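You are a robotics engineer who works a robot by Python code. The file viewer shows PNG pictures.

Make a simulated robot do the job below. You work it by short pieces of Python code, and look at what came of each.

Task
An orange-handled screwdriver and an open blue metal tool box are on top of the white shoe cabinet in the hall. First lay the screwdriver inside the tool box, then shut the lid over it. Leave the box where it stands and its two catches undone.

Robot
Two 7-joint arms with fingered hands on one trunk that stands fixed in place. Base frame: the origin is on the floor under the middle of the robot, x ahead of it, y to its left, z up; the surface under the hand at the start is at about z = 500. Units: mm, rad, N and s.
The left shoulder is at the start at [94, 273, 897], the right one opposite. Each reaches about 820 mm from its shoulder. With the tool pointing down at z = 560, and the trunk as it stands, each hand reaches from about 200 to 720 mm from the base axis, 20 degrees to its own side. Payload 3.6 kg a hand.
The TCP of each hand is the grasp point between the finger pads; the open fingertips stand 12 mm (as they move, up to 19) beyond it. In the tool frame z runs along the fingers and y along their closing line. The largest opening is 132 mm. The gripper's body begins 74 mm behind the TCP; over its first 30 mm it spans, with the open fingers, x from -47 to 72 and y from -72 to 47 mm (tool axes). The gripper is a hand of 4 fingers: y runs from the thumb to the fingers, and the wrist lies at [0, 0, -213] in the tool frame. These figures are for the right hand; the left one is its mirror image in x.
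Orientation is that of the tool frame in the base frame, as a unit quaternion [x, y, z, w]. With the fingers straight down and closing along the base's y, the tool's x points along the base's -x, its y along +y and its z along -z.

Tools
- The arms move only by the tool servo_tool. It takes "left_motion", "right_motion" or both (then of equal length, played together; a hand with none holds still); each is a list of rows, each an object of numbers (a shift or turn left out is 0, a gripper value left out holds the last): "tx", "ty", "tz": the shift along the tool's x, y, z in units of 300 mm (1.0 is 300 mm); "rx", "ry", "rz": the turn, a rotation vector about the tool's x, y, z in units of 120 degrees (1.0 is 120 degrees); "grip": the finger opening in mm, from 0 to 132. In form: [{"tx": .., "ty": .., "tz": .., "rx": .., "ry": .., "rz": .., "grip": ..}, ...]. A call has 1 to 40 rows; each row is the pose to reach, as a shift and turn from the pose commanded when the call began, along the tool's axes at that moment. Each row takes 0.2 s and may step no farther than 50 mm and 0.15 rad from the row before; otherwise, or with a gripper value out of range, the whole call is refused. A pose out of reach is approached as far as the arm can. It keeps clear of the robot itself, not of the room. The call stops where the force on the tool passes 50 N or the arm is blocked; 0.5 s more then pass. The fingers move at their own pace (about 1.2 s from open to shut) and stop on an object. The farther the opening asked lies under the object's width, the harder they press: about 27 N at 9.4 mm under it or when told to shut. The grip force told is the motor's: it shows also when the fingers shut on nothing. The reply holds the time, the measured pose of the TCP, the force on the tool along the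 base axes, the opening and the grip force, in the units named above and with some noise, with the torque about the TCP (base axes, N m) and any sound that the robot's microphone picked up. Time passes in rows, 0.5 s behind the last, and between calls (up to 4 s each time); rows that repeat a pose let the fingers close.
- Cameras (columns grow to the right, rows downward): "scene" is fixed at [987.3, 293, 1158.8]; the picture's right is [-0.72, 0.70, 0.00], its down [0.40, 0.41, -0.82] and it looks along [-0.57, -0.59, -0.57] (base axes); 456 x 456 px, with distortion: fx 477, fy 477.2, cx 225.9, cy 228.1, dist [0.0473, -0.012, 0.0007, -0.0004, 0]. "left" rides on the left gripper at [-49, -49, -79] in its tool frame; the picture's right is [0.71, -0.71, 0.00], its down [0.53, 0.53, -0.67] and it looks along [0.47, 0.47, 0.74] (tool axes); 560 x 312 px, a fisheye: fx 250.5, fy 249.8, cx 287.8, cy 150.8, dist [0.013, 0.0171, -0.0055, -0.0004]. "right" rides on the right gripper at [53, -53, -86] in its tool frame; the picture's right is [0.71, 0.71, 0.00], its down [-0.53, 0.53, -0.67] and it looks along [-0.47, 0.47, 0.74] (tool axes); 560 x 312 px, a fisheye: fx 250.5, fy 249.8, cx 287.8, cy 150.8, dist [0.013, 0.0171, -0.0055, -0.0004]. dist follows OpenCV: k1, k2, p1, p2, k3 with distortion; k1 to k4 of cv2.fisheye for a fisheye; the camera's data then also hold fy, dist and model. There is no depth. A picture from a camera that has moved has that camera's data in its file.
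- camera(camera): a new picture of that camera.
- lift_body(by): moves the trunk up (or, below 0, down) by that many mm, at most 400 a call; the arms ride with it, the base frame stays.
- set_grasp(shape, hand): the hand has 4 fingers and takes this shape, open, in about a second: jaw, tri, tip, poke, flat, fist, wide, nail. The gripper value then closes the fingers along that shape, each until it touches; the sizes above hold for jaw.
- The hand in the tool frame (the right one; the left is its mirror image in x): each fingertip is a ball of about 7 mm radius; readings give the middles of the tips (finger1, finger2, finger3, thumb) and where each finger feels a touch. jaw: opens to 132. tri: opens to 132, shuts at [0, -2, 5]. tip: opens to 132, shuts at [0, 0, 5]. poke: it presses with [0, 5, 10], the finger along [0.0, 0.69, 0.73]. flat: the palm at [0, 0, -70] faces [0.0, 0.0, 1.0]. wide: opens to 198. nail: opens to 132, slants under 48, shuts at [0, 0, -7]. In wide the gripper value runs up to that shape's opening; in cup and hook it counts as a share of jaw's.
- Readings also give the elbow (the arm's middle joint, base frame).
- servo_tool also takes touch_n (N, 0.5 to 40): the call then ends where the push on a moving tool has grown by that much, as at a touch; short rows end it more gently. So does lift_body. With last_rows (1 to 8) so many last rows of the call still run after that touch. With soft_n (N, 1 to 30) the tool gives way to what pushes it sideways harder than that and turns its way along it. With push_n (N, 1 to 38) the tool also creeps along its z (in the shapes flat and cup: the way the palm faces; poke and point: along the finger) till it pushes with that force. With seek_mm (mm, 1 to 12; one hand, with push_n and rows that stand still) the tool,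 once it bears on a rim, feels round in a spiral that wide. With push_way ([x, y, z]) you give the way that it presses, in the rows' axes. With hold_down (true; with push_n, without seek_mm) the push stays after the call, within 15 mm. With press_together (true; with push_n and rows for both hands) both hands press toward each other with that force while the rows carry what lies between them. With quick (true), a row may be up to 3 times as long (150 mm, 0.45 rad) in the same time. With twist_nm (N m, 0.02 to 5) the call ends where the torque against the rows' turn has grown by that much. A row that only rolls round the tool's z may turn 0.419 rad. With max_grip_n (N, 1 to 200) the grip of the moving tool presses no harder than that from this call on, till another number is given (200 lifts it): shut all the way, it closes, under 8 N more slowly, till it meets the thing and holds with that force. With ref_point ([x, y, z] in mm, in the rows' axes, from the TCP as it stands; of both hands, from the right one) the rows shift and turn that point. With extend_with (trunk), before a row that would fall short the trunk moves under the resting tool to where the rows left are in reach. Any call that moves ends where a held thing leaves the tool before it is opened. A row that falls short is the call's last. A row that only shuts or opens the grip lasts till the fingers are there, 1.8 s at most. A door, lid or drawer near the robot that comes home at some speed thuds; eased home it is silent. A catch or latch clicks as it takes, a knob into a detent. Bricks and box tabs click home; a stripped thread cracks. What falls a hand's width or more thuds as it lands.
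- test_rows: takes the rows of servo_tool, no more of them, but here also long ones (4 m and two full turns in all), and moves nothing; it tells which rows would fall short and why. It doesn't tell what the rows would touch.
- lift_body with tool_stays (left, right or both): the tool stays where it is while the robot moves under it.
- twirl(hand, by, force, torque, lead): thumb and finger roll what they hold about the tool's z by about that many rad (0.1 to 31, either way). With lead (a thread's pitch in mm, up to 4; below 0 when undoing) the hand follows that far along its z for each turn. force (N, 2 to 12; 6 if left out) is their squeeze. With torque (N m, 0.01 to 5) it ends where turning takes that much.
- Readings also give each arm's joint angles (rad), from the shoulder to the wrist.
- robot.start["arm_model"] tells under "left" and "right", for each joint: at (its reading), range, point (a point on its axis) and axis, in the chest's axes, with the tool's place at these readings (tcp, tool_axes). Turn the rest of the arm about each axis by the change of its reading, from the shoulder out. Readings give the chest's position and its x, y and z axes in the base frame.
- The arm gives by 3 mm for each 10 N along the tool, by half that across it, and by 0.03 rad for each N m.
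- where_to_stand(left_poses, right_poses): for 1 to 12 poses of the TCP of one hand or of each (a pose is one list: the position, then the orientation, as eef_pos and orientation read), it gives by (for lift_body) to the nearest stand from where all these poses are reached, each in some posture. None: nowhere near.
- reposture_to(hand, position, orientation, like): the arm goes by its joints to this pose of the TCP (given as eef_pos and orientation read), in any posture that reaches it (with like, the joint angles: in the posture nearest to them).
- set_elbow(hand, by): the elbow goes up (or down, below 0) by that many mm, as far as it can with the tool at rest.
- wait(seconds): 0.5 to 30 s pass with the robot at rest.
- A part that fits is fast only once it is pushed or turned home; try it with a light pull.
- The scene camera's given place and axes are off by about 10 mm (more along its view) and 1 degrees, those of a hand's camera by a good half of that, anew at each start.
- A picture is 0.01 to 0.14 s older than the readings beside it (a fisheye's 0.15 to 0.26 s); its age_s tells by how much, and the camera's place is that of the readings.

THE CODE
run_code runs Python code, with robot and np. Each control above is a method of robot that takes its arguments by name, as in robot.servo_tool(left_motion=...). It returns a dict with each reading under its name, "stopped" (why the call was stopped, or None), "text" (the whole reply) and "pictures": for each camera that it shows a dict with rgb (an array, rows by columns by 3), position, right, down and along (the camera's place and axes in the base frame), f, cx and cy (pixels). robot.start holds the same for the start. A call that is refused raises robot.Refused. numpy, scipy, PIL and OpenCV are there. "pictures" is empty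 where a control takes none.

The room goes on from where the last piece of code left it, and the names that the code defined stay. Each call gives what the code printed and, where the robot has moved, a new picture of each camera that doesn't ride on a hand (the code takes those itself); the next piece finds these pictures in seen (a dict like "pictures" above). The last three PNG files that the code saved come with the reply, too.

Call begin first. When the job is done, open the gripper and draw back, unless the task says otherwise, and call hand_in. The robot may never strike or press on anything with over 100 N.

Request:
begin()

```text
The code runs in /workdir/runs/start0.
clock: 0.0
left_eef_pos: [419.5, -11.7, 980.4]
left_orientation: [0.0, 1.0, 0.0, 0.0]
left_wrist_force: [-0.2, -0.5, 0.3]
left_moment: [-0.01, -0.01, -0.01]
left_gripper_width: 132.0
left_grasp_force: 0.0
left_shape: jaw
left_fingertips: [[-73.3, -0.2, 4.9], [0.0, 73.1, 5.6], [72.3, 0.3, 4.4], [0.4, -73.3, 4.7]]
left_joint angles: [2.332, 0.489, -1.023, 1.225, -1.134, 2.011, -0.134]
left_elbow: [357.9, 239.3, 1060.8]
right_eef_pos: [304.8, -377.0, 803.1]
right_orientation: [0.0, 1.0, 0.001, -0.001]
right_wrist_force: [-0.2, 0.4, 0.6]
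right_moment: [0.0, 0.02, -0.01]
right_gripper_width: 132.0
right_grasp_force: 0.1
right_shape: jaw
right_fingertips: [[72.1, 0.2, 4.8], [-0.5, 72.1, 4.7], [-72.6, -0.8, 5.2], [0.3, -73.5, 4.8]]
right_joint angles: [0.906, 2.26, -0.384, 2.382, 2.238, -1.381, -0.909]
right_elbow: [62.2, -534.2, 1055.2]
trunk travel left (down, up): [-150.0, 526.0]
chest position: [52.4, 1.8, 872.0]
chest axes: [[0.9686, 0.0, -0.2487], [0.0, 1.0, 0.0001], [0.2487, 0.0, 0.9686]]
at 0 s; pictures: scene
```

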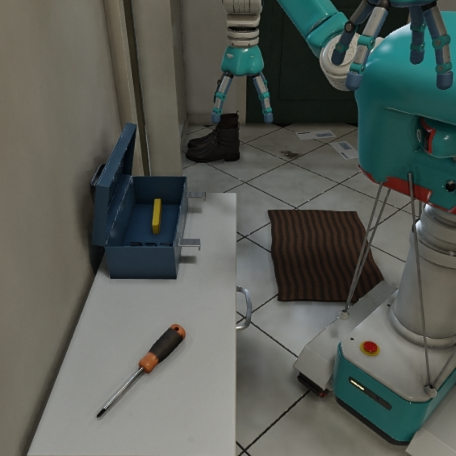

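```python
import numpy as np, cv2
from PIL import Image
print({k:(v if k not in('pictures',) else None) for k,v in robot.start.items()})
def save(p,name,s=2):
    im=Image.fromarray(p['rgb']); im=im.resize((im.width*s,im.height*s),Image.LANCZOS); im.save(name)
P={}
for c in ['scene','left','right']:
    r=robot.camera(camera=c); P[c]=r['pictures'][c]; save(P[c],c+'.png',2)
    print(c,{k:v for k,v in P[c].items() if k!='rgb'})
```

```text
{'stopped': None, 'text': 'clock: 0.0\nleft_eef_pos: [419.5, -11.7, 980.4]\nleft_orientation: [0.0, 1.0, 0.0, 0.0]\nleft_wrist_force: [-0.2, -0.5, 0.3]\nleft_moment: [-0.01, -0.01, -0.01]\nleft_gripper_width: 132.0\nleft_grasp_force: 0.0\nleft_shape: jaw\nleft_fingertips: [[-73.3, -0.2, 4.9], [0.0, 73.1, 5.6], [72.3, 0.3, 4.4], [0.4, -73.3, 4.7]]\nleft_joint angles: [2.332, 0.489, -1.023, 1.225, -1.134, 2.011, -0.134]\nleft_elbow: [357.9, 239.3, 1060.8]\nright_eef_pos: [304.8, -377.0, 803.1]\nright_orientation: [0.0, 1.0, 0.001, -0.001]\nright_wrist_force: [-0.2, 0.4, 0.6]\nright_moment: [0.0, 0.02, -0.01]\nright_gripper_width: 132.0\nright_grasp_force: 0.1\nright_shape: jaw\nright_fingertips: [[72.1, 0.2, 4.8], [-0.5, 72.1, 4.7], [-72.6, -0.8, 5.2], [0.3, -73.5, 4.8]]\nright_joint angles: [0.906, 2.26, -0.384, 2.382, 2.238, -1.381, -0.909]\nright_elbow: [62.2, -534.2, 1055.2]\ntrunk travel left (down, up): [-150.0, 526.0]\nchest position: [52.4, 1.8, 872.0]\nchest axes: [[0.9686, 0.0, -0.2487], [0.0, 1.0, 0.0001], [0.2487, 0.0, 0.9686]]', 'clock': 0.0, 'left_eef_pos': [419.5, -11.7, 980.4], 'left_orientation': [0.0, 1.0, 0.0, 0.0], 'left_wrist_force': [-0.2, -0.5, 0.3], 'left_moment': [-0.01, -0.01, -0.01], 'left_gripper_width': 132.0, 'left_grasp_force': 0.0, 'left_shape': 'jaw', 'left_fingertips': [[-73.3, -0.2, 4.9], [0.0, 73.1, 5.6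], [72.3, 0.3, 4.4], [0.4, -73.3, 4.7]], 'left_joint angles': [2.332, 0.489, -1.023, 1.225, -1.134, 2.011, -0.134], 'left_elbow': [357.9, 239.3, 1060.8], 'right_eef_pos': [304.8, -377.0, 803.1], 'right_orientation': [0.0, 1.0, 0.001, -0.001], 'right_wrist_force': [-0.2, 0.4, 0.6], 'right_moment': [0.0, 0.02, -0.01], 'right_gripper_width': 132.0, 'right_grasp_force': 0.1, 'right_shape': 'jaw', 'right_fingertips': [[72.1, 0.2, 4.8], [-0.5, 72.1, 4.7], [-72.6, -0.8, 5.2], [0.3, -73.5, 4.8]], 'right_joint angles': [0.906, 2.26, -0.384, 2.382, 2.238, -1.381, -0.909], 'right_elbow': [62.2, -534.2, 1055.2], 'trunk travel left (down, up)': [-150.0, 526.0], 'chest position': [52.4, 1.8, 872.0], 'chest axes': [[0.9686, 0.0, -0.2487], [0.0, 1.0, 0.0001], [0.2487, 0.0, 0.9686]], 'pictures': None, 'arm_model': {'left': {'at': [2.33193, 0.48869, -1.02329, 1.22557, -1.13377, 2.01079, -0.13439], 'range': [[-1.15192, 2.96706], [-0.40143, 2.56563], [-2.56563, 2.56563], [0.03491, 2.51327], [-2.86234, 2.86234], [-2.00713, 2.00713], [-3.00197, 3.00197]], 'point': [[18.9, 214.6, 1.3], [33.4, 272.6, 33.8], [99.9, 270.7, 99.6], [248.0, 238.5, 259.6], [270.9, 164.6, 317.5], [273.2, -11.0, 404.2], [286.8, -11.0, 351.0]], 'axis': [[0.0003, -0.9554, -0.2955], [-0.6904, -0.2139, 0.6911], [-0.7105, 0.021, -0.7034], [0.6603, -0.3258, -0.6767], [-0.0114, 0.8966, -0.4428], [0.9598, 0.134, 0.2465], [-0.2488, 0.0001, 0.9686]], 'slides': [False, False, False, False, False, False, False], 'tcp': [326.1, -11.0, 198.0], 'tool_axes': [[-0.9686, 0.0, -0.2488], [0.0, 1.0, -0.0001], [0.2488, -0.0001, -0.9686]]}, 'right': {'at': [0.9067, 2.25985, -0.38362, 2.3829, 2.23681, -1.38021, -0.90984], 'range': [[-1.15192, 2.96706], [-0.40143, 2.56563], [-2.56563, 2.56563], [0.03491, 2.51327], [-2.86234, 2.86234], [-2.00713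, 2.00713], [-3.00197, 3.00197]], 'point': [[18.9, -214.5, 1.3], [34.7, -280.3, 8.7], [6.7, -356.5, 55.2], [-34.1, -534.0, 179.3], [51.3, -494.4, 201.4], [207.5, -376.3, 203.1], [221.2, -376.3, 149.8]], 'axis': [[-0.0003, -0.9553, 0.2956], [-0.6157, -0.2327, -0.7528], [-0.2992, -0.8148, 0.4966], [-0.4455, 0.5795, 0.6824], [0.7977, 0.603, 0.0087], [0.5949, -0.7891, 0.1531], [0.2485, -0.0006, -0.9686]], 'slides': [False, False, False, False, False, False, False], 'tcp': [260.4, -376.4, -3.1], 'tool_axes': [[-0.9686, -0.0005, -0.2485], [-0.0004, 1.0, -0.0007], [0.2485, -0.0006, -0.9686]]}}}
scene {'position': array([ 987.3,  293. , 1158.8]), 'right': array([-0.718,  0.696,  0.   ]), 'down': array([ 0.398 ,  0.4106, -0.8204]), 'along': array([-0.571 , -0.589 , -0.5718]), 'f': 477.0, 'cx': 225.9, 'cy': 228.1, 'fy': 477.2, 'dist': array([ 0.0473, -0.012 ,  0.0007, -0.0004,  0.    ]), 'model': 'radial', 'age_s': 0.064}
left {'position': array([ 467.4,  -59.9, 1060.2]), 'right': array([-0.7069, -0.7073,  0.0011]), 'down': array([-0.5258,  0.5265,  0.6681]), 'along': array([-0.4731,  0.4716, -0.7441]), 'f': 250.5, 'cx': 287.8, 'cy': 150.8, 'fy': 249.8, 'dist': array([ 0.013 ,  0.0171, -0.0055, -0.0004]), 'model': 'fisheye', 'age_s': 0.235}
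right {'position': array([ 251.4, -429.5,  888.1]), 'right': array([-7.078e-01,  7.064e-01,  6.000e-04]), 'down': array([0.5274, 0.528 , 0.6657]), 'along': array([ 0.47  ,  0.4714, -0.7462]), 'f': 250.5, 'cx': 287.8, 'cy': 150.8, 'fy': 249.8, 'dist': array([ 0.013 ,  0.0171, -0.0055, -0.0004]), 'model': 'fisheye', 'age_s': 0.219}
at 0 s; pictures: scene.png, left.png, right.png
```

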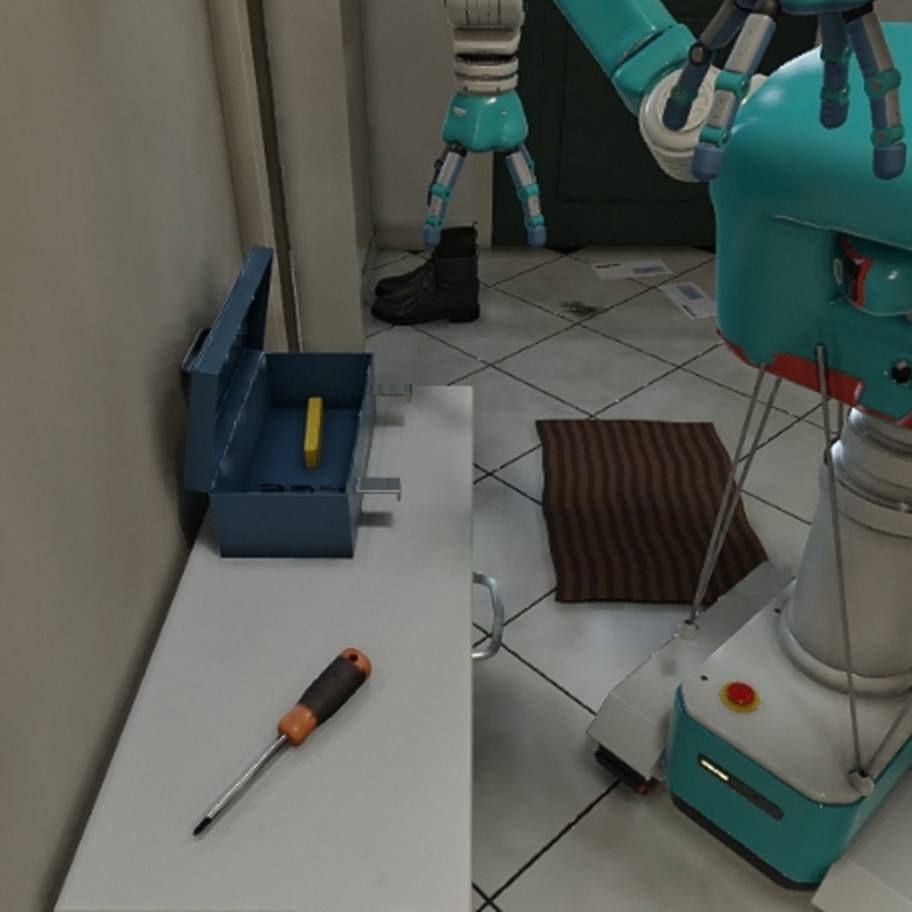

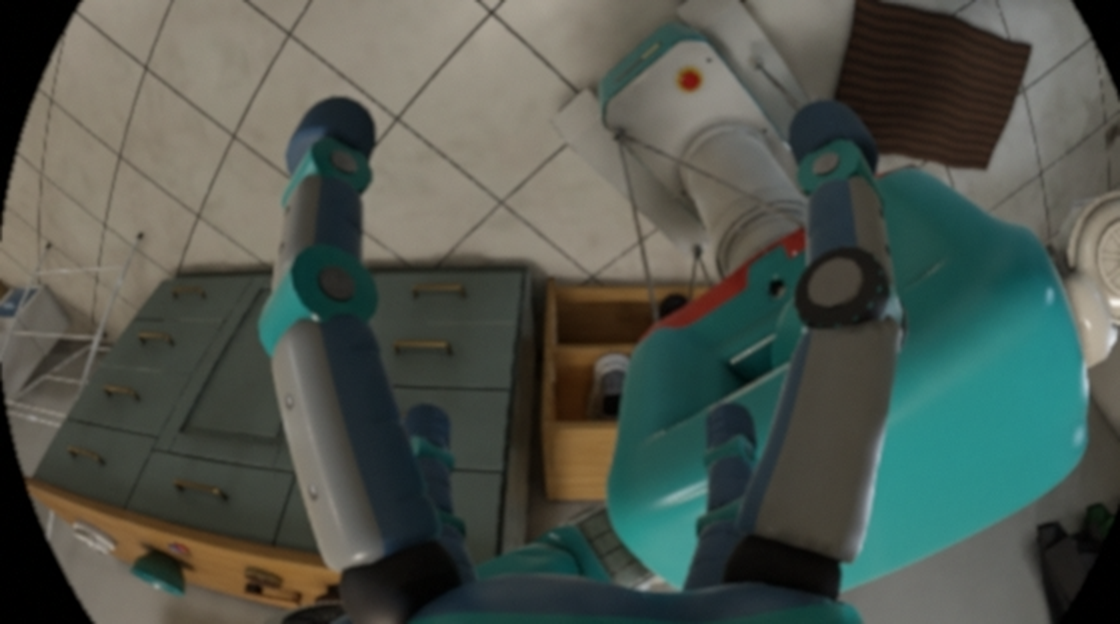

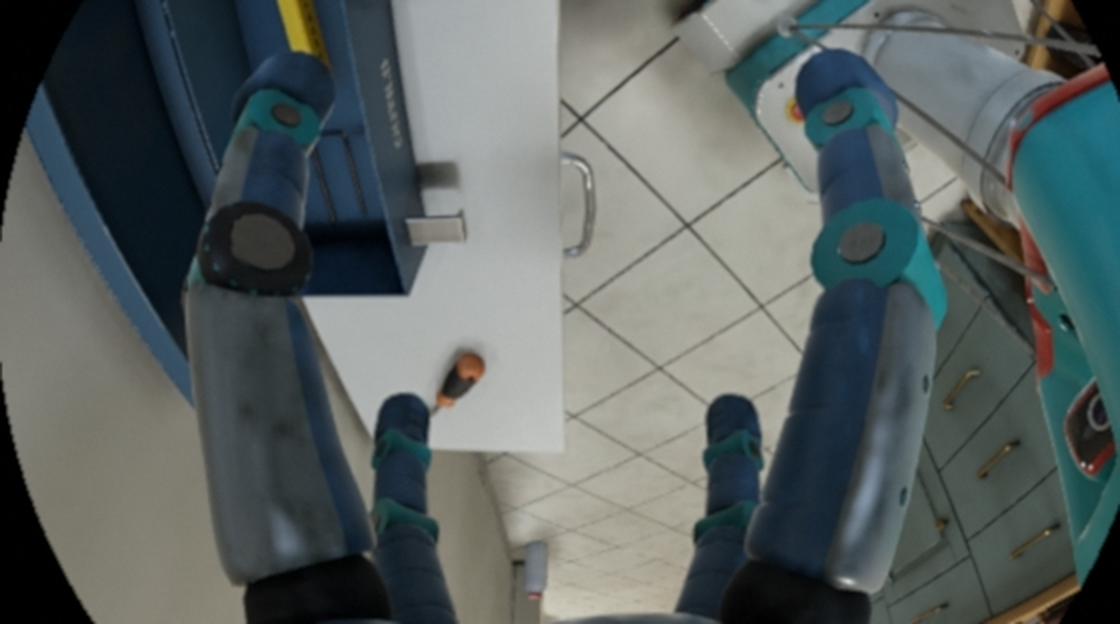

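```python
from scipy.spatial.transform import Rotation as Rot
np.set_printoptions(precision=1,suppress=True,linewidth=160)
def Kof(p): return np.array([[p['f'],0,p['cx']],[0,p['fy'],p['cy']],[0,0,1.]])
def Rof(p): return np.array([p['right'],p['down'],p['along']]).T
def ray(p,u,v):
    pt=np.array([[[u,v]]],float)
    if p['model']=='fisheye':
        x=(u-p['cx'])/p['f']; y=(v-p['cy'])/p['fy']; td=np.hypot(x,y); k=p['dist']; t=td
        for _ in range(20):
            f=t*(1+k[0]*t**2+k[1]*t**4+k[2]*t**6+k[3]*t**8)-td
            df=1+3*k[0]*t**2+5*k[1]*t**4+7*k[2]*t**6+9*k[3]*t**8
            t-=f/df
        d=np.array([np.sin(t)*x/max(td,1e-9),np.sin(t)*y/max(td,1e-9),np.cos(t)])
    else:
        n=cv2.undistortPoints(pt,Kof(p),np.array(p['dist']))[0,0]; d=np.array([n[0],n[1],1.])
    d=Rof(p)@d; return np.array(p['position'],float),d/np.linalg.norm(d)
def proj(p,X):
    X=np.atleast_2d(np.array(X,float)); c=(X-p['position'])@Rof(p)
    if p['model']=='fisheye':
        r=np.hypot(c[:,0],c[:,1]); t=np.arctan2(r,c[:,2]); k=p['dist']
        td=t*(1+k[0]*t**2+k[1]*t**4+k[2]*t**6+k[3]*t**8)
        return np.c_[p['cx']+p['f']*td*c[:,0]/np.maximum(r,1e-9),p['cy']+p['fy']*td*c[:,1]/np.maximum(r,1e-9)]
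    return cv2.projectPoints(c,np.zeros(3),np.zeros(3),Kof(p),np.array(p['dist']))[0][:,0]
def onz(p,u,v,z):
    o,d=ray(p,u,v); return o+d*(z-o[2])/d[2]
def tri(obs):
    A=np.zeros((3,3));b=np.zeros(3);rs=[]
    for p,u,v in obs:
        o,d=ray(p,u,v);M=np.eye(3)-np.outer(d,d);A+=M;b+=M@o;rs.append((o,M))
    X=np.linalg.solve(A,b); return X,[round(float(np.linalg.norm(M@(X-o))),1) for o,M in rs]
def h(x): return (x+0.5)/2-0.5
S=P['scene'];Rr=P['right']
for n,(u,v) in dict(tip=(196,833),hend=(360,655),hfront=(288,736),boxFN=(353,557),boxBN=(221,557),cabF=(472,386),cabN=(471,900),cabB=(57,908),cabB2=(190,560)).items():
    print(n,onz(S,h(u),h(v),500))
print('rim near front',tri([(S,h(348),h(493)),(Rr,h(409),h(293))]))
print('base near front',tri([(S,h(353),h(557)),(Rr,h(426),h(246))]))
print('hend',tri([(S,h(356),h(660)),(Rr,h(471),h(366))]))
print('catch',tri([(S,h(400),h(488)),(Rr,h(464),h(228))]))
def crop(p,box,name,s=6):
    im=Image.fromarray(p['rgb']).crop(box); im=im.resize((im.width*s,im.height*s),Image.BICUBIC); im.save(name)
crop(S,(70,110,230,290),'c1.png',6)
crop(S,(80,310,200,430),'c2.png',7)
```

```text
tip [ 821.1 -160.5  500. ]
hend [ 614.9 -214.2  500. ]
hfront [ 717.2 -185.6  500. ]
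boxFN [ 532.1 -326.1  500. ]
boxBN [ 630.8 -422.4  500. ]
cabF [ 194.1 -487.   500. ]
cabN [708.2  24.5 500. ]
cabB [ 922.5 -178.2  500. ]
cabB2 [ 656.4 -440.8  500. ]
rim near front (array([ 531.4, -337.2,  580.3]), [6.6, 6.6])
base near front (array([ 537.6, -333.5,  502.5]), [9.5, 9.5])
hend (array([ 634.2, -205.9,  516.5]), [7.1, 7.1])
catch (array([ 465.1, -334.4,  552.6]), [6.3, 6.3])
at 0 s; pictures: c1.png, c2.png
```

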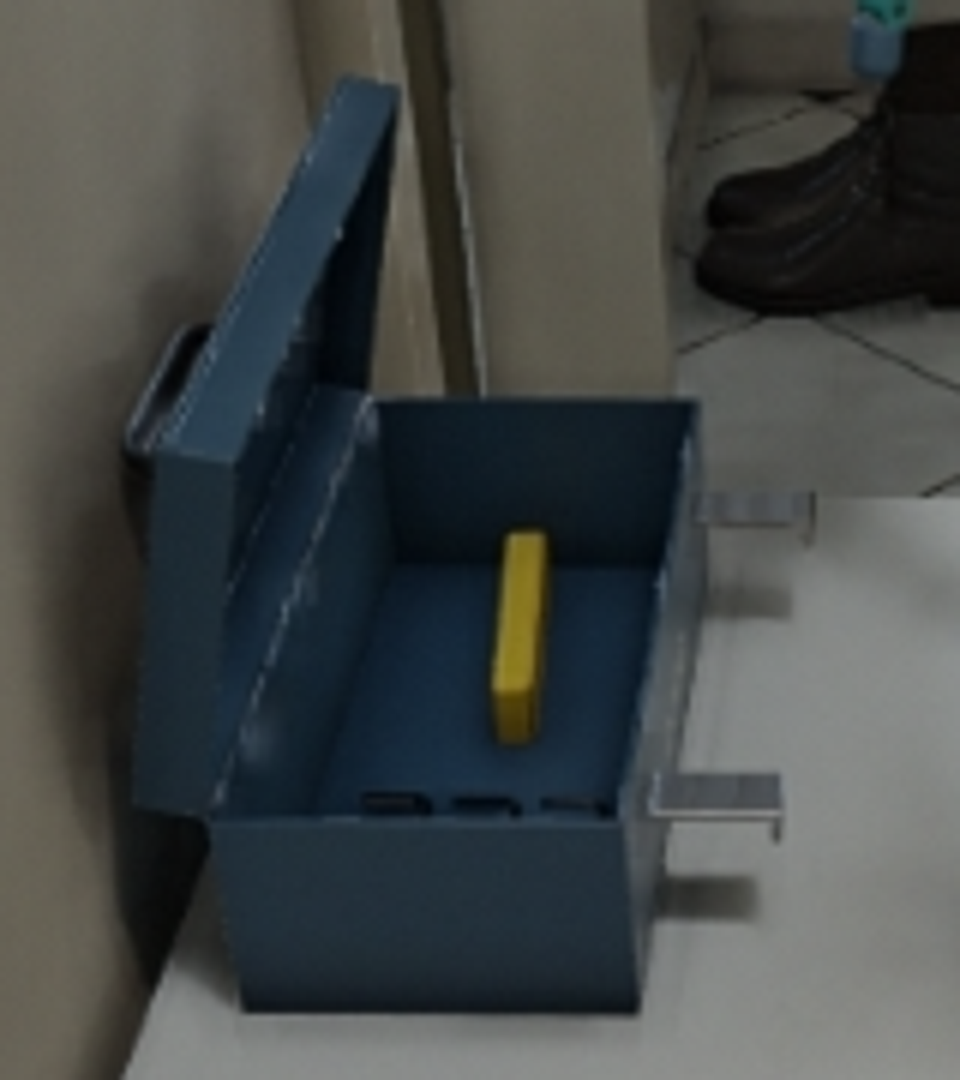

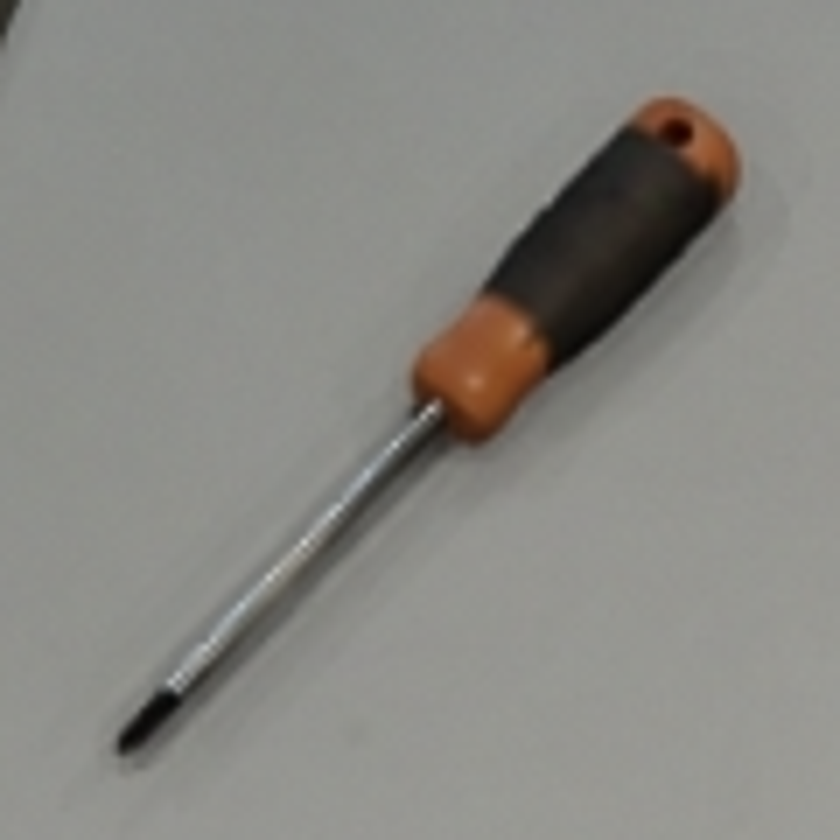

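```python
U=np.array([0.711,0.703,0]);U/=np.linalg.norm(U);N=np.array([-U[1],U[0],0]);Z=np.array([0,0,1.])
def cab(X): X=np.array(X,float); return np.array([X@U,X@N,X@Z]).T
def W(u,n,z): return u*U+n*N+z*Z
last=robot.start
def upd(r):
    global last; last=r; return r
def pose(hand='right'): return np.array(last[hand+'_eef_pos'],float),Rot.from_quat(last[hand+'_orientation'])
def brief(r,hand='right'):
    p=np.array(r[hand+'_eef_pos']);print('t',r['clock'],'stop',r['stopped'],'pos',p,'cab',cab(p),'q',r[hand+'_orientation'],'F',r[hand+'_wrist_force'],'M',r[hand+'_moment'],'w',r[hand+'_gripper_width'],'gf',r[hand+'_grasp_force'])
    for l in r['text'].split('\n'):
        if any(k in l.lower() for k in('sound','touch','short','heard','micro')): print('  >>',l)
def rows_for(way,hand='right',base=None):
    p0,R0=base or pose(hand); rows=[]
    for w in way:
        p,R=w[0],w[1]; t=R0.inv().apply(p-p0)/300; rv=(R0.inv()*R).as_rotvec()/np.radians(120)
        row=dict(tx=t[0],ty=t[1],tz=t[2],rx=rv[0],ry=rv[1],rz=rv[2]); row={k:float(v) for k,v in row.items()}
        if len(w)>2 and w[2] is not None: row['grip']=float(w[2])
        rows.append(row)
    return rows
def line(p,R=None,hand='right',step=25,astep=0.1,grip=None,base=None):
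    p0,R0=base or pose(hand); R=R0 if R is None else R; p=np.array(p,float); rv=(R0.inv()*R).as_rotvec()
    n=int(max(1,np.ceil(np.linalg.norm(p-p0)/step),np.ceil(np.linalg.norm(rv)/astep)))
    return [(p0+(p-p0)*i/n,R0*Rot.from_rotvec(rv*i/n),grip) for i in range(1,n+1)]
def move(p,R=None,hand='right',step=25,astep=0.1,grip=None,hold=1,**kw):
    way=line(p,R,hand,step,astep,grip); way+= [way[-1]]*hold
    r=upd(robot.servo_tool(**{hand+'_motion':rows_for(way,hand)},**kw)); brief(r,hand); return r
def test(p,R=None,hand='right'):
    r=robot.test_rows(**{hand+'_motion':rows_for(line(p,R,hand,40,0.14),hand)}); print(r['text'])
def down(yaw): return Rot.from_euler('z',yaw,degrees=True)*Rot.from_quat([0,1,0,0])
def snap(c='right',name=None,s=2):
    r=robot.camera(camera=c); p=r['pictures'][c]
    if name: save(p,name+'.png',s); P[name]=p
    return p
def pq(p,R): return [float(x) for x in p]+[float(x) for x in R.as_quat()]
for yaw in (15,195):
    print(robot.where_to_stand(right_poses=[pq([680,-193,515],down(yaw)),pq([680,-193,700],down(yaw)),pq(W(0,-675,520),down(yaw+30)),pq(W(0,-675,700),down(yaw+30))])['text'])
r=upd(robot.set_grasp(shape='tip',hand='right')); print(r['text'])
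for (u,v) in [(374,353),(266,353),(348,493),(211,493)]: print(cab(onz(S,h(u),h(v),580)))
snap('right','r1')
```

```text
by: None
by: None
clock: 0.9
left_eef_pos: [418.2, -11.6, 980.5]
left_orientation: [0.0, 1.0, 0.0, -0.001]
left_wrist_force: [0.3, 0.1, -0.4]
left_moment: [-0.01, 0.04, 0.0]
left_gripper_width: 132.0
left_grasp_force: 0.0
left_shape: jaw
left_fingertips: [[-73.3, -0.2, 4.9], [0.0, 73.1, 5.6], [72.3, 0.3, 4.4], [0.4, -73.3, 4.7]]
left_joint angles: [2.33, 0.489, -1.025, 1.225, -1.134, 2.011, -0.134]
left_elbow: [359.7, 239.9, 1061.0]
right_eef_pos: [304.9, -377.4, 802.7]
right_orientation: [0.0, 1.0, 0.001, -0.001]
right_wrist_force: [0.3, -1.0, 0.5]
right_moment: [0.03, -0.01, 0.01]
right_gripper_width: 132.1
right_grasp_force: 0.0
right_shape: tip
right_fingertips: [[94.7, 0.2, -7.9], [-0.5, 72.1, 4.7], [-94.4, 0.6, -8.1], [0.3, -73.5, 4.8]]
right_joint angles: [0.906, 2.26, -0.386, 2.382, 2.236, -1.381, -0.911]
right_elbow: [62.2, -534.2, 1055.2]
trunk travel left (down, up): [-150.0, 526.0]
chest position: [52.4, 1.7, 872.0]
chest axes: [[0.9686, 0.0, -0.2487], [0.0, 1.0, 0.0001], [0.2487, -0.0001, 0.9686]]
[-147.7 -606.5  580. ]
[-144.5 -741.7  580. ]
[ 143.9 -606.9  580. ]
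[ 146.6 -744.   580. ]
at 1 s; pictures: scene, r1.png
```

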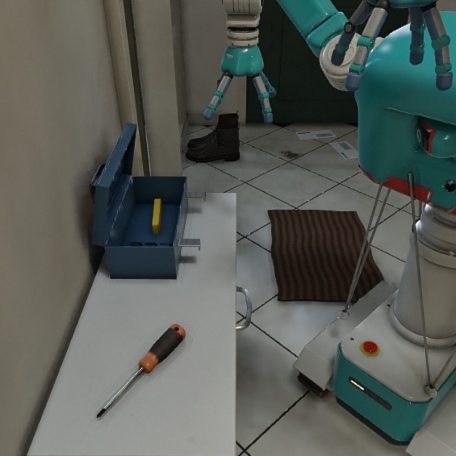

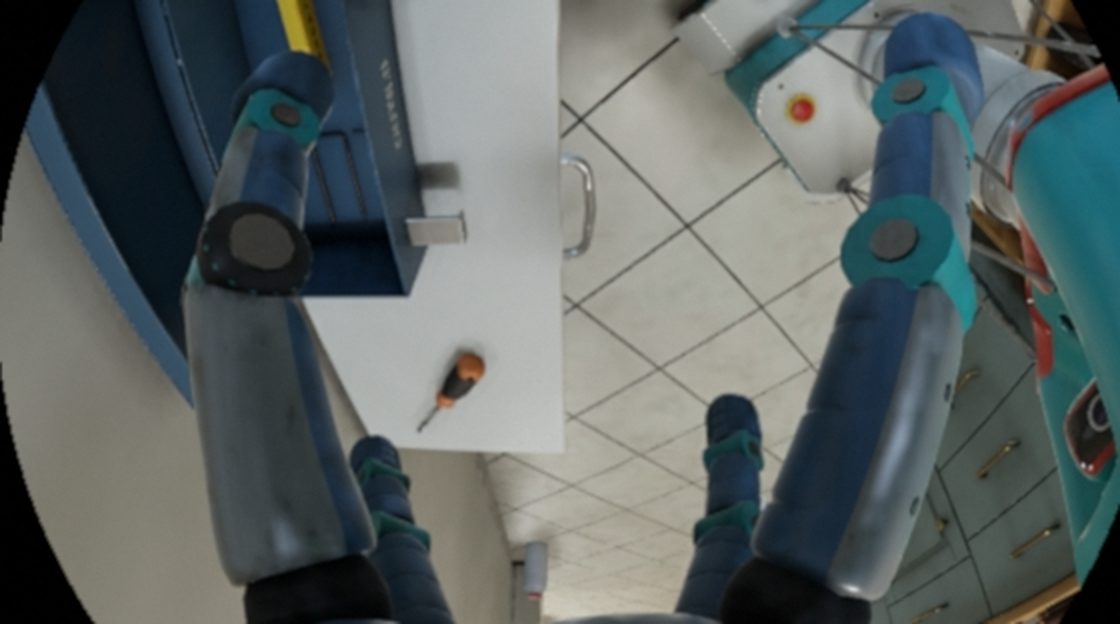

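```python
for nm,p,yaws in [('sd',[680,-193,515],(15,195)),('sdup',[680,-193,650],(15,195)),('box',W(0,-675,520),(45,225)),('boxup',W(0,-675,650),(45,225))]:
    for y in yaws:
        print(nm,y,robot.where_to_stand(right_poses=[pq(p,down(y))])['text'])
        test(p,down(y))
```

```text
sd 15 by: -100.0
right hand would fall short: row 13 (row 13: the arm is stretched; short by 8.0 mm and 0.0 rad; the last pose is in reach with the trunk moved by -100.0 mm; with extend_with the robot looks for a place from which the rows are in reach)
right fingertips at the last pose, as now bent (base frame): [[589.0, -217.0, 525.0], [661.0, -123.0, 512.0], [771.0, -168.0, 525.0], [699.0, -263.0, 512.0]]
sd 195 by: -100.0
right hand would fall short: row 21 (row 21: the arm is stretched; short by 8.0 mm and 0.035 rad; the last pose is in reach with the trunk moved by -100.0 mm; with extend_with the robot looks for a place from which the rows are in reach)
right fingertips at the last pose, as now bent (base frame): [[771.0, -168.0, 525.0], [699.0, -262.0, 512.0], [589.0, -217.0, 525.0], [661.0, -122.0, 512.0]]
sdup 15 by: None
every row is in reach
right fingertips at the last pose, as now bent (base frame): [[589.0, -217.0, 660.0], [661.0, -123.0, 647.0], [770.0, -168.0, 660.0], [699.0, -263.0, 647.0]]
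sdup 195 by: None
every row is in reach
right fingertips at the last pose, as now bent (base frame): [[770.0, -168.0, 660.0], [698.0, -262.0, 647.0], [589.0, -217.0, 660.0], [661.0, -122.0, 647.0]]
box 45 by: 0.0
every row is in reach
right fingertips at the last pose, as now bent (base frame): [[408.0, -546.0, 530.0], [424.0, -429.0, 517.0], [541.0, -413.0, 530.0], [526.0, -531.0, 518.0]]
box 225 by: 0.0
every row is in reach
right fingertips at the last pose, as now bent (base frame): [[541.0, -413.0, 530.0], [526.0, -531.0, 518.0], [408.0, -546.0, 530.0], [423.0, -428.0, 517.0]]
boxup 45 by: 0.0
every row is in reach
right fingertips at the last pose, as now bent (base frame): [[408.0, -546.0, 660.0], [423.0, -429.0, 647.0], [541.0, -413.0, 660.0], [526.0, -531.0, 648.0]]
boxup 225 by: 0.0
every row is in reach
right fingertips at the last pose, as now bent (base frame): [[541.0, -413.0, 660.0], [525.0, -530.0, 648.0], [408.0, -546.0, 660.0], [423.0, -428.0, 647.0]]
at 1 s; pictures: scene
```

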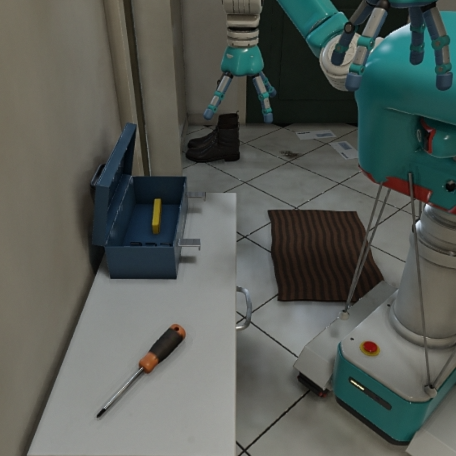

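```python
test(W(-60,-600,800),down(0))
r=move(W(-120,-600,790),down(-10)); snap('right','a1')
r=move(W(0,-580,790),down(-80)); snap('right','a2'); print(r['right_joint angles'],r['right_elbow'],cab(r['right_elbow']))
```

```text
every row is in reach
right fingertips at the last pose, as now bent (base frame): [[285.0, -468.0, 810.0], [379.0, -396.0, 797.0], [473.0, -468.0, 810.0], [379.0, -541.0, 797.0]]
t 3.3 stop None pos [ 337.1 -506.5  792.8] cab [-116.4 -597.2  792.8] q [0.084, 0.996, -0.001, 0.001] F [0.7, -0.6, 0.7] M [0.02, 0.02, -0.01] w 131.6 gf 0.0
t 7.0 stop None pos [ 407.8 -417.7  790.2] cab [  -3.7 -583.7  790.2] q [0.644, 0.765, -0.002, 0.0] F [-0.4, 0.1, 0.5] M [0.01, 0.01, 0.02] w 131.6 gf 0.1
[0.07, 2.262, 0.202, 1.948, 2.199, -1.316, 0.279] [140.4, -519.5, 1063.7] [-265.4 -468.1 1063.7]
at 7 s; pictures: scene, a1.png, a2.png
```

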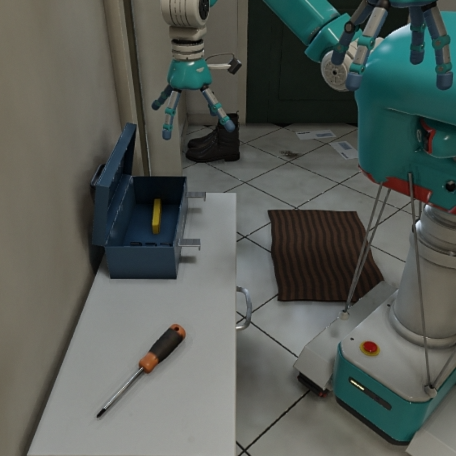

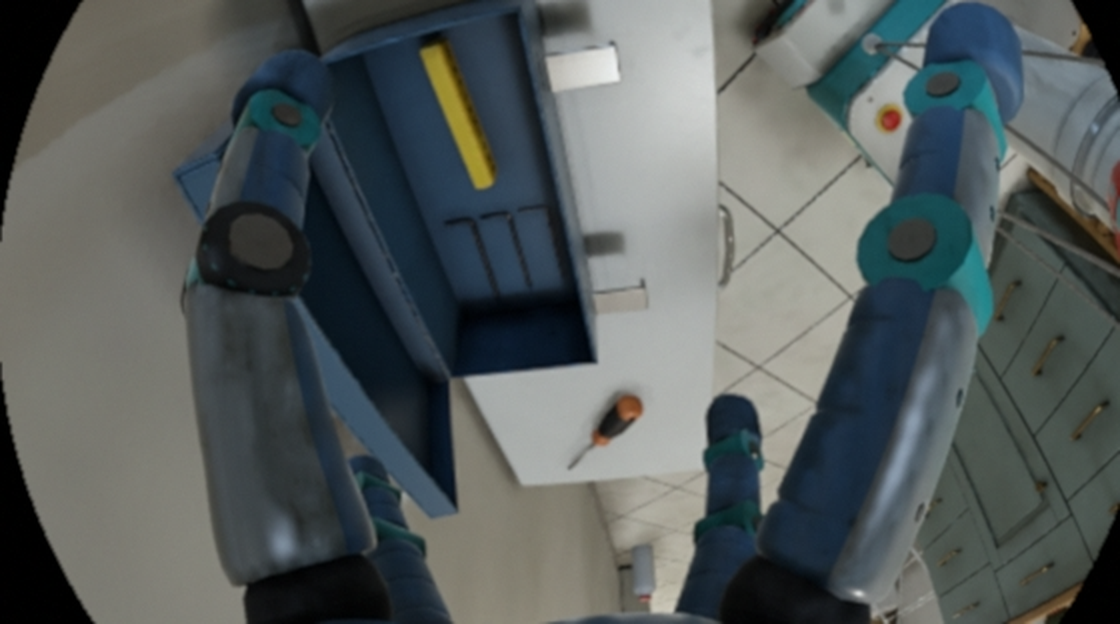

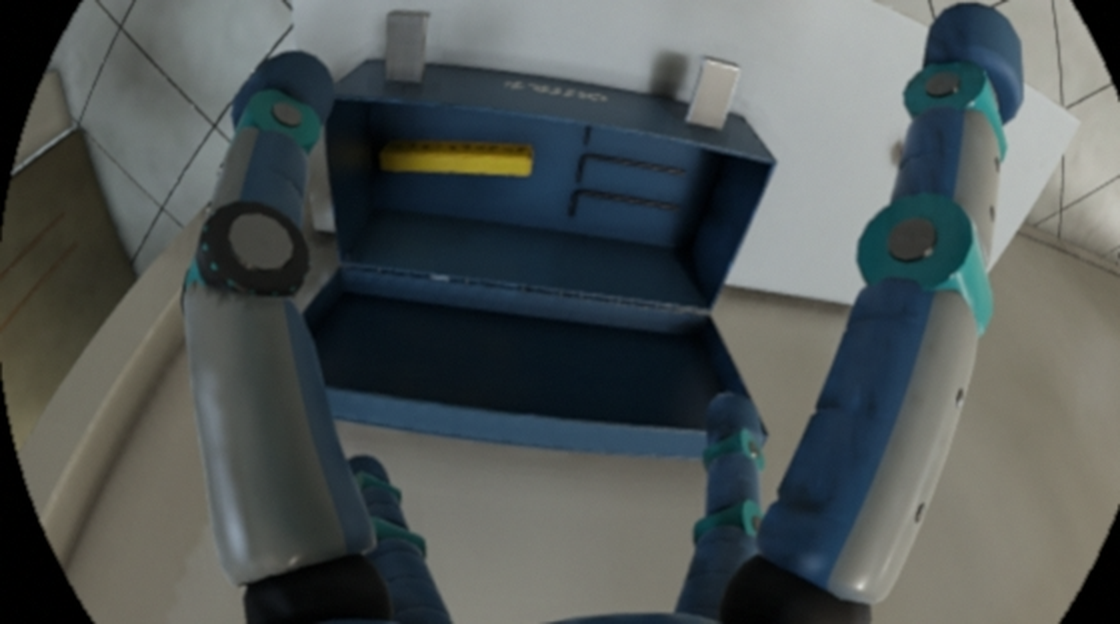

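```python
test(W(170,-630,780),down(-150))
r=move(W(170,-630,780),down(-150),hold=3); snap('right','a3'); print(r['right_joint angles'],r['right_elbow'],cab(r['right_elbow']))
test(W(300,-590,680),down(-75))
r=move(W(290,-580,760),down(-75),hold=1)
r=move(W(310,-590,660),down(-75),hold=3); snap('right','a4'); print(r['right_joint angles'],r['right_elbow'],cab(r['right_elbow']))
```

```text
right hand would fall short: row 9 (row 9: joint 1, 2 at its end (1 is at the shoulder); short by 15.0 mm and 0.105 rad; another posture of the arm reaches the last pose; with extend_with the robot looks for a place from which the rows are in reach)
right fingertips at the last pose, as now bent (base frame): [[647.0, -280.0, 789.0], [599.0, -390.0, 775.0], [480.0, -375.0, 789.0], [527.0, -264.0, 775.0]]
t 10.2 stop None pos [ 550.8 -334.4  780.8] cab [ 156.6 -625.1  780.8] q [0.954, 0.301, 0.003, -0.003] F [0.1, -0.6, 0.9] M [-0.01, -0.04, -0.01] w 131.6 gf 0.0
  >> right hand out of reach, approached as far as the arm can: row 13 (row 13: joint 2 at its end (1 is at the shoulder); short by 16.0 mm and 0.087 rad)
[-1.051, 2.557, 1.436, 1.342, 1.976, -1.531, 1.499] [286.3, -458.9, 992.0] [-119.1 -527.6  992. ]
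right hand would fall short: row 1, 2, 3, 4, 5, 6, 7, 8, 9 (row 1: joint 1, 2 at its end (1 is at the shoulder); short by 17.0 mm and 0.105 rad; another posture of the arm reaches the last pose; with extend_with the robot looks for a place from which the rows are in reach)
right fingertips at the last pose, as now bent (base frame): [[602.0, -117.0, 689.0], [697.0, -192.0, 676.0], [652.0, -303.0, 690.0], [557.0, -229.0, 675.0]]
t 10.9 stop None pos [ 549.8 -334.5  779. ] cab [ 155.8 -624.4  779. ] q [0.951, 0.311, 0.002, -0.003] F [-0.3, 0.2, 0.0] M [0.0, 0.06, -0.03] w 131.6 gf 0.0
  >> right hand out of reach, approached as far as the arm can: row 1 (row 1: joint 1, 2 at its end (1 is at the shoulder); short by 9.0 mm and 0.07 rad)
t 11.5 stop None pos [ 549.3 -333.3  778.9] cab [ 156.3 -623.2  778.9] q [0.949, 0.315, 0.004, 0.001] F [-0.1, -0.7, 0.7] M [0.06, -0.02, 0.01] w 131.6 gf 0.1
  >> right hand out of reach, approached as far as the arm can: row 1 (row 1: joint 2 at its end (1 is at the shoulder); short by 13.0 mm and 0.087 rad)
[-1.157, 2.566, 1.553, 1.346, 1.901, -1.553, 1.492] [288.8, -462.6, 985.2] [-119.9 -532.   985.2]
at 11 s; pictures: scene, a3.png, a4.png
```

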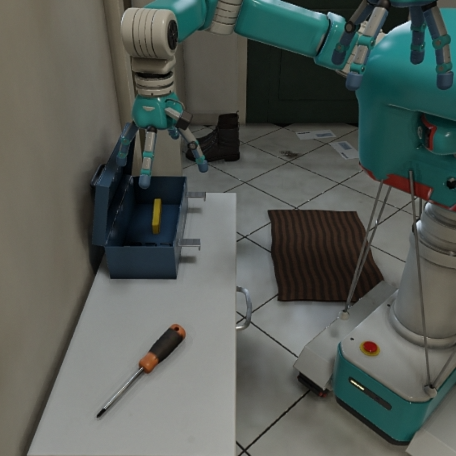

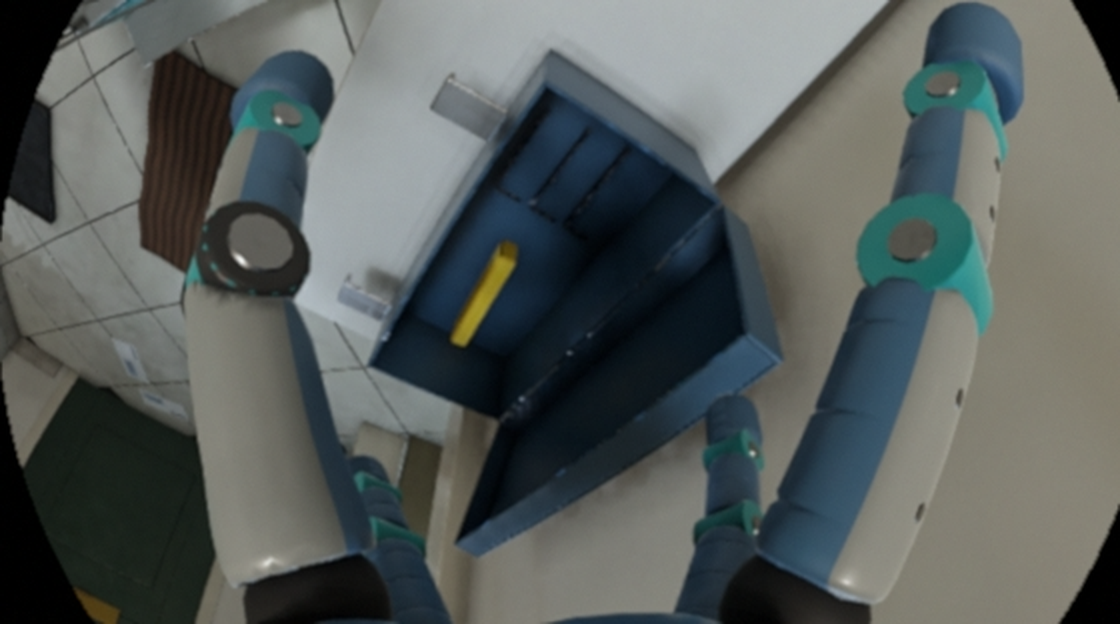

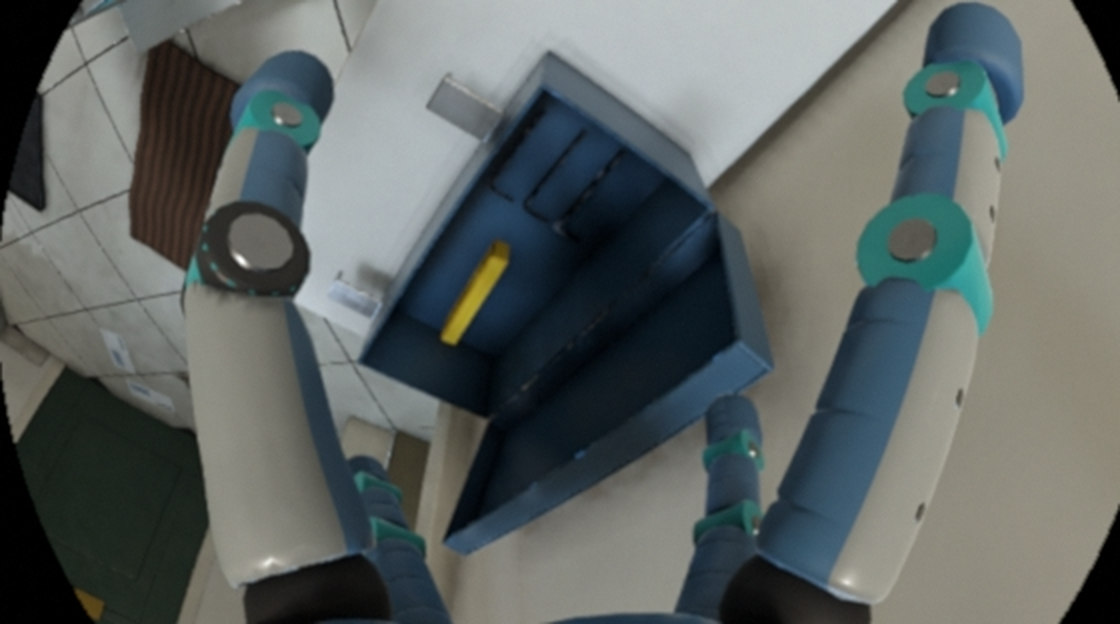

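```python
AM=robot.start['arm_model']
def chest(r=None):
    r=r or last; return np.array(r['chest position'],float),np.array(r['chest axes'],float).T
def fk(q,hand='right',ch=None,full=False):
    m=AM[hand]; cp,cR=ch or chest(); Rm=np.eye(3); t=np.zeros(3); pts=[]
    for i in range(7):
        a=np.array(m['axis'][i]);a=a/np.linalg.norm(a);p=np.array(m['point'][i])
        pts.append(cp+cR@(Rm@p+t))
        Ri=Rot.from_rotvec(a*(q[i]-m['at'][i])).as_matrix()
        t=t+Rm@(p-Ri@p); Rm=Rm@Ri
    pos=cp+cR@(Rm@np.array(m['tcp'])+t); R=Rot.from_matrix(cR@Rm@np.array(m['tool_axes']).T)
    return (pos,R,np.array(pts)) if full else (pos,R)
print(last['chest position'],last['chest axes'])
p_,R_,pts=fk(last['right_joint angles'],full=True);print(p_,R_.as_quat()*100,last['right_eef_pos'],last['right_orientation']);print(pts)
from scipy.optimize import least_squares
def ik(p,R,q0,hand='right',ch=None,w=0.5):
    rg=np.array(AM[hand]['range']);q0=np.clip(q0,rg[:,0]+1e-3,rg[:,1]-1e-3)
    def f(q):
        a,b=fk(q,hand,ch); return np.r_[a-p,(b.inv()*R).as_rotvec()*300,w*(q-q0)]
    s=least_squares(f,q0,bounds=(rg[:,0],rg[:,1]),max_nfev=60); return s.x,np.linalg.norm(s.fun[:6])
def iks(p,R,hand='right',ch=None,n=25):
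    rg=np.array(AM[hand]['range']);rs=np.random.RandomState(0);out=[]
    for i in range(n):
        q,e=ik(np.array(p,float),R,rs.uniform(rg[:,0],rg[:,1]),hand,ch)
        if e<2: out.append((np.min(np.minimum(q-rg[:,0],rg[:,1]-q)),q))
    out.sort(key=lambda x:-x[0])
    for m,q in out[:10]: print('%.2f'%m,np.array2string(q,precision=2),cab(fk(q,hand,ch,True)[2][3]))
iks([680,-193,600],down(15)); print(); iks(W(0,-675,530),down(45))
a1,a2,a3,a4=[P[k] for k in('a1','a2','a3','a4')]
def T(name,*obs):
    X,e=tri([(p,h(u),h(v)) for p,u,v in obs]); print(name,cab(X),e); return X
T('rim +u front',(a1,597,362),(a2,775,162),(P['r1'],409,294))
T('rim -u front',(a2,327,97),(a3,370,365),(a1,531,0))
T('hinge +u',(a1,449,378),(a2,711,313),(a3,722,203))
T('hinge -u',(a2,341,264),(a3,501,420))
T('lid +u in',(a1,457,511),(a2,767,433),(a3,747,335))
T('lid +u out',(a1,432,518),(a3,782,361))
T('lid -u out',(a1,176,176),(a3,477,557))
T('rule +u top',(a1,484,186),(a2,532,165),(a3,507,256))
T('rule -u top',(a1,429,48),(a2,382,163),(a3,459,345))
```

```text
[50.7, -0.4, 878.4] [[0.9702, 0.0, -0.2423], [0.0, 1.0, 0.0001], [0.2423, -0.0001, 0.9702]]
[ 548.2 -333.6  780.7] [94.9 31.6  0.4  0.1] [549.3, -333.3, 778.9] [0.949, 0.315, 0.004, 0.001]
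[[  69.4 -214.9  875.1]
 [  54.3 -279.4  890.7]
 [ 118.2 -340.9  920.3]
 [ 288.2 -464.2  987.2]
 [ 381.  -438.2  995.8]
 [ 546.5 -333.6  993.6]
 [ 547.  -333.6  938.5]]
0.43 [ 1.77  0.42 -1.83  0.47 -1.07  1.32  1.66] [ 101.2 -475.9  872.2]
0.43 [ 1.6   0.39 -1.01  0.47 -1.87  1.51  1.68] [  95.1 -476.8  838.6]
0.43 [ 1.57  0.36 -0.83  0.47  1.09 -1.55 -1.47] [  95.8 -474.1  831.4]
0.42 [ 1.55  0.34 -0.66  0.46  0.93 -1.59 -1.5 ] [  97.5 -470.5  825.4]
0.40 [ 1.54  0.32 -0.56  0.46  0.83 -1.61 -1.51] [  98.7 -468.2  822.2]
0.38 [ 1.77 -0.02  1.81  0.47 -1.49 -1.45 -1.94] [ 144.4 -412.6  849.2]
0.38 [ 1.67 -0.02  1.35  0.47 -1.07 -1.56 -1.91] [ 139.4 -415.2  830.9]
0.38 [ 1.71 -0.03  1.54  0.47  1.9   1.52  1.22] [ 141.9 -413.6  838.2]
0.38 [ 1.72 -0.03  1.59  0.47  1.85  1.5   1.21] [ 142.5 -413.2  840.2]
0.35 [ 1.51  0.25 -0.26  0.46  0.52 -1.65 -1.57] [ 103.8 -459.6  814.5]

0.76 [ 0.86  1.4  -0.91  1.62  1.45 -1.25 -1.94] [-244.3 -551.5  837.2]
0.74 [ 0.84  1.39 -0.88  1.61 -1.7   1.26  1.2 ] [-245.2 -550.6  833.4]
0.72 [ 1.52  1.47 -1.85  1.62 -1.42  0.9   1.2 ] [-203.4 -565.7  917.4]
0.64 [ 0.72  1.32 -0.67  1.61 -1.79  1.37  1.18] [-249.6 -543.6  807.6]
0.56 [ 0.65  1.26 -0.54  1.6   1.29 -1.44 -1.98] [-250.8 -537.5  787.7]
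0.36 [ 1.52 -0.04  1.84  1.62  1.96  1.51 -0.53] [ 119.8 -412.9  769.9]
0.36 [ 1.51 -0.04  1.83  1.62  1.96  1.52 -0.53] [ 119.4 -412.6  768.9]
0.35 [ 1.49 -0.05  1.8   1.62  1.98  1.54 -0.52] [ 117.3 -411.1  762.7]
0.29 [ 0.52  1.   -0.15  1.6   1.02 -1.72 -2.1 ] [-236.  -509.5  715.8]
0.28 [ 1.3  -0.07  1.54  1.63 -0.99 -1.72  2.72] [  93.2 -402.2  715.2]
rim +u front [ 135.7 -619.   588.2] [1.9, 1.0, 1.6]
rim -u front [-157.9 -618.5  585.1] [3.4, 0.9, 3.1]
hinge +u [ 139.  -757.6  586.2] [2.7, 1.3, 3.0]
hinge -u [-161.5 -759.5  582.3] [2.1, 2.1]
lid +u in [ 137.3 -728.6  722.8] [2.0, 0.8, 1.6]
lid +u out [ 139.2 -749.3  728.7] [1.3, 1.3]
lid -u out [-154.3 -747.8  730.9] [2.3, 2.3]
rule +u top [ -19.7 -682.4  530.5] [4.7, 1.5, 4.7]
rule -u top [-136.9 -693.5  535.2] [2.5, 1.8, 2.6]
at 11 s; pictures: none, as the robot has not moved
```

```python
def J(hand='right'): print('q',last[hand+'_joint angles'],'elbow cab',cab(last[hand+'_elbow']),'chest',last['chest position'])
def ok(p,R=None,hand='right'):
    t=robot.test_rows(**{hand+'_motion':rows_for(line(p,R,hand,40,0.14),hand)})['text']
    if 'every row is in reach' in t: return True
    print('NOT OK',t.split('\n')[0]); return False
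def go(p,R=None,hand='right',**kw):
    if not ok(p,R,hand): raise RuntimeError('unreachable')
    r=move(p,R,hand,**kw); J(hand); return r
go(W(-20,-520,790),down(-60))
r=upd(robot.set_elbow(hand='right',by=-150)); brief(r); J()
```

```text
t 14.9 stop None pos [ 352.3 -384.4  789.9] cab [ -19.8 -521.   789.9] q [0.499, 0.866, 0.002, 0.001] F [0.0, -1.0, 0.3] M [0.02, 0.02, 0.03] w 131.6 gf 0.0
q [-0.738, 1.939, 1.265, 2.168, 1.979, -1.58, 0.251] elbow cab [-310.2 -494.1  989.7] chest [52.2, -0.5, 877.4]
t 15.3 stop None pos [ 352.3 -384.3  790. ] cab [ -19.7 -521.   790. ] q [0.5, 0.866, 0.002, 0.001] F [0.0, -0.2, 0.1] M [0.03, 0.04, -0.01] w 131.6 gf 0.1
q [-0.738, 1.941, 1.265, 2.166, 1.981, -1.58, 0.253] elbow cab [-310.2 -494.1  989.7] chest [52.1, -0.6, 877.4]
at 15 s; pictures: scene
```

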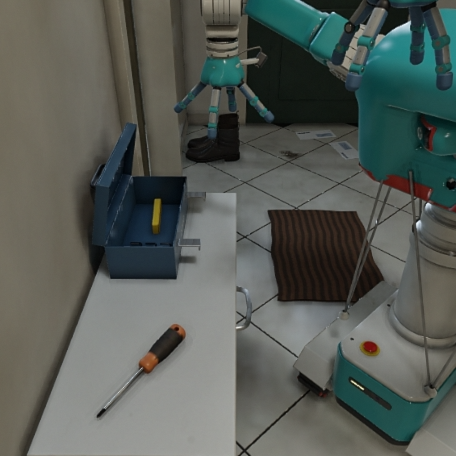

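```python
print(r['text'][-300:])
p_,R_=pose()
iks(p_,R_,n=40)
q0=np.array(last['right_joint angles'])
qt,e=ik(p_,down(-20),np.array([1.8,1.6,-1.4,2.1,2.0,-1.5,-0.4]));print(np.round(qt,2),e)
for s in np.linspace(0,1,7):
    a,b,pts=fk(q0+(qt-q0)*s,full=True);print(cab(a),cab(pts[3]),cab(pts[5]))
```

```text
1, 1.265, 2.166, 1.981, -1.58, 0.253]
right_elbow: [126.8, -569.4, 989.7]
right hand out of reach, approached as far as the arm can: row 1
trunk travel left (down, up): [-155.0, 521.0]
chest position: [52.1, -0.6, 877.4]
chest axes: [[0.97, 0.0, -0.2432], [0.0, 1.0, 0.0001], [0.2432, -0.0001, 0.97]]
0.35 [-0.74  1.94  1.26  2.17  1.98 -1.57  0.25] [-308.6 -493.4  989.9]
0.33 [-0.37  1.95  0.9   2.18  2.   -1.56  0.25] [-308.6 -493.1  991.4]
0.31 [ 0.07  1.96  0.46  2.2   2.03 -1.55  0.25] [-308.6 -492.   995.3]
0.29 [ 0.41  2.04  0.07  2.23  2.07 -1.46  0.21] [-306.9 -480.7 1018.5]
0.29 [ 0.43  2.09  0.03  2.23  2.1  -1.42  0.18] [-305.  -473.8 1030.7]
0.24 [ 1.22  1.91 -0.68  2.28  2.   -1.58  0.27] [-308.9 -499.   986.5]
0.23 [ 1.4   1.92 -0.86  2.29  1.99 -1.58  0.27] [-308.9 -498.7  987.8]
0.22 [ 2.65 -0.06  2.16  2.29  1.07  1.25  1.16] [ 130.5 -286.6 1081.1]
0.22 [ 2.49 -0.15  2.    2.3  -1.99 -1.42 -2.07] [ 155.5 -293.3 1035.5]
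0.21 [2.76 0.02 2.28 2.29 0.99 1.12 1.24] [ 105.3 -284.9 1113.8]
[ 1.9  1.9 -1.3  2.3  2.  -1.6 -0.4] 0.00048451418303239454
[ -20.2 -520.7  792.8] [-309.2 -493.1  989.8] [ -21.4 -520.5 1005.6]
[ -24.7 -525.3  788.5] [-310.6 -492.9  989.4] [ -22.7 -520.9 1001.3]
[ -27.2 -530.   785.8] [-311.6 -493.5  988.4] [ -23.8 -523.3  998.5]
[ -27.5 -532.9  784.8] [-311.8 -494.9  987.4] [ -24.1 -526.   997.5]
[ -25.7 -532.7  785.4] [-311.  -496.6  987.1] [ -23.4 -527.2  998.2]
[ -22.7 -528.8  787.3] [-309.6 -498.2  987.9] [ -21.7 -525.8 1000.2]
[ -19.7 -521.   790. ] [-308.1 -499.   989.9] [ -19.7 -521.  1002.9]
at 15 s; pictures: none, as the robot has not moved
```

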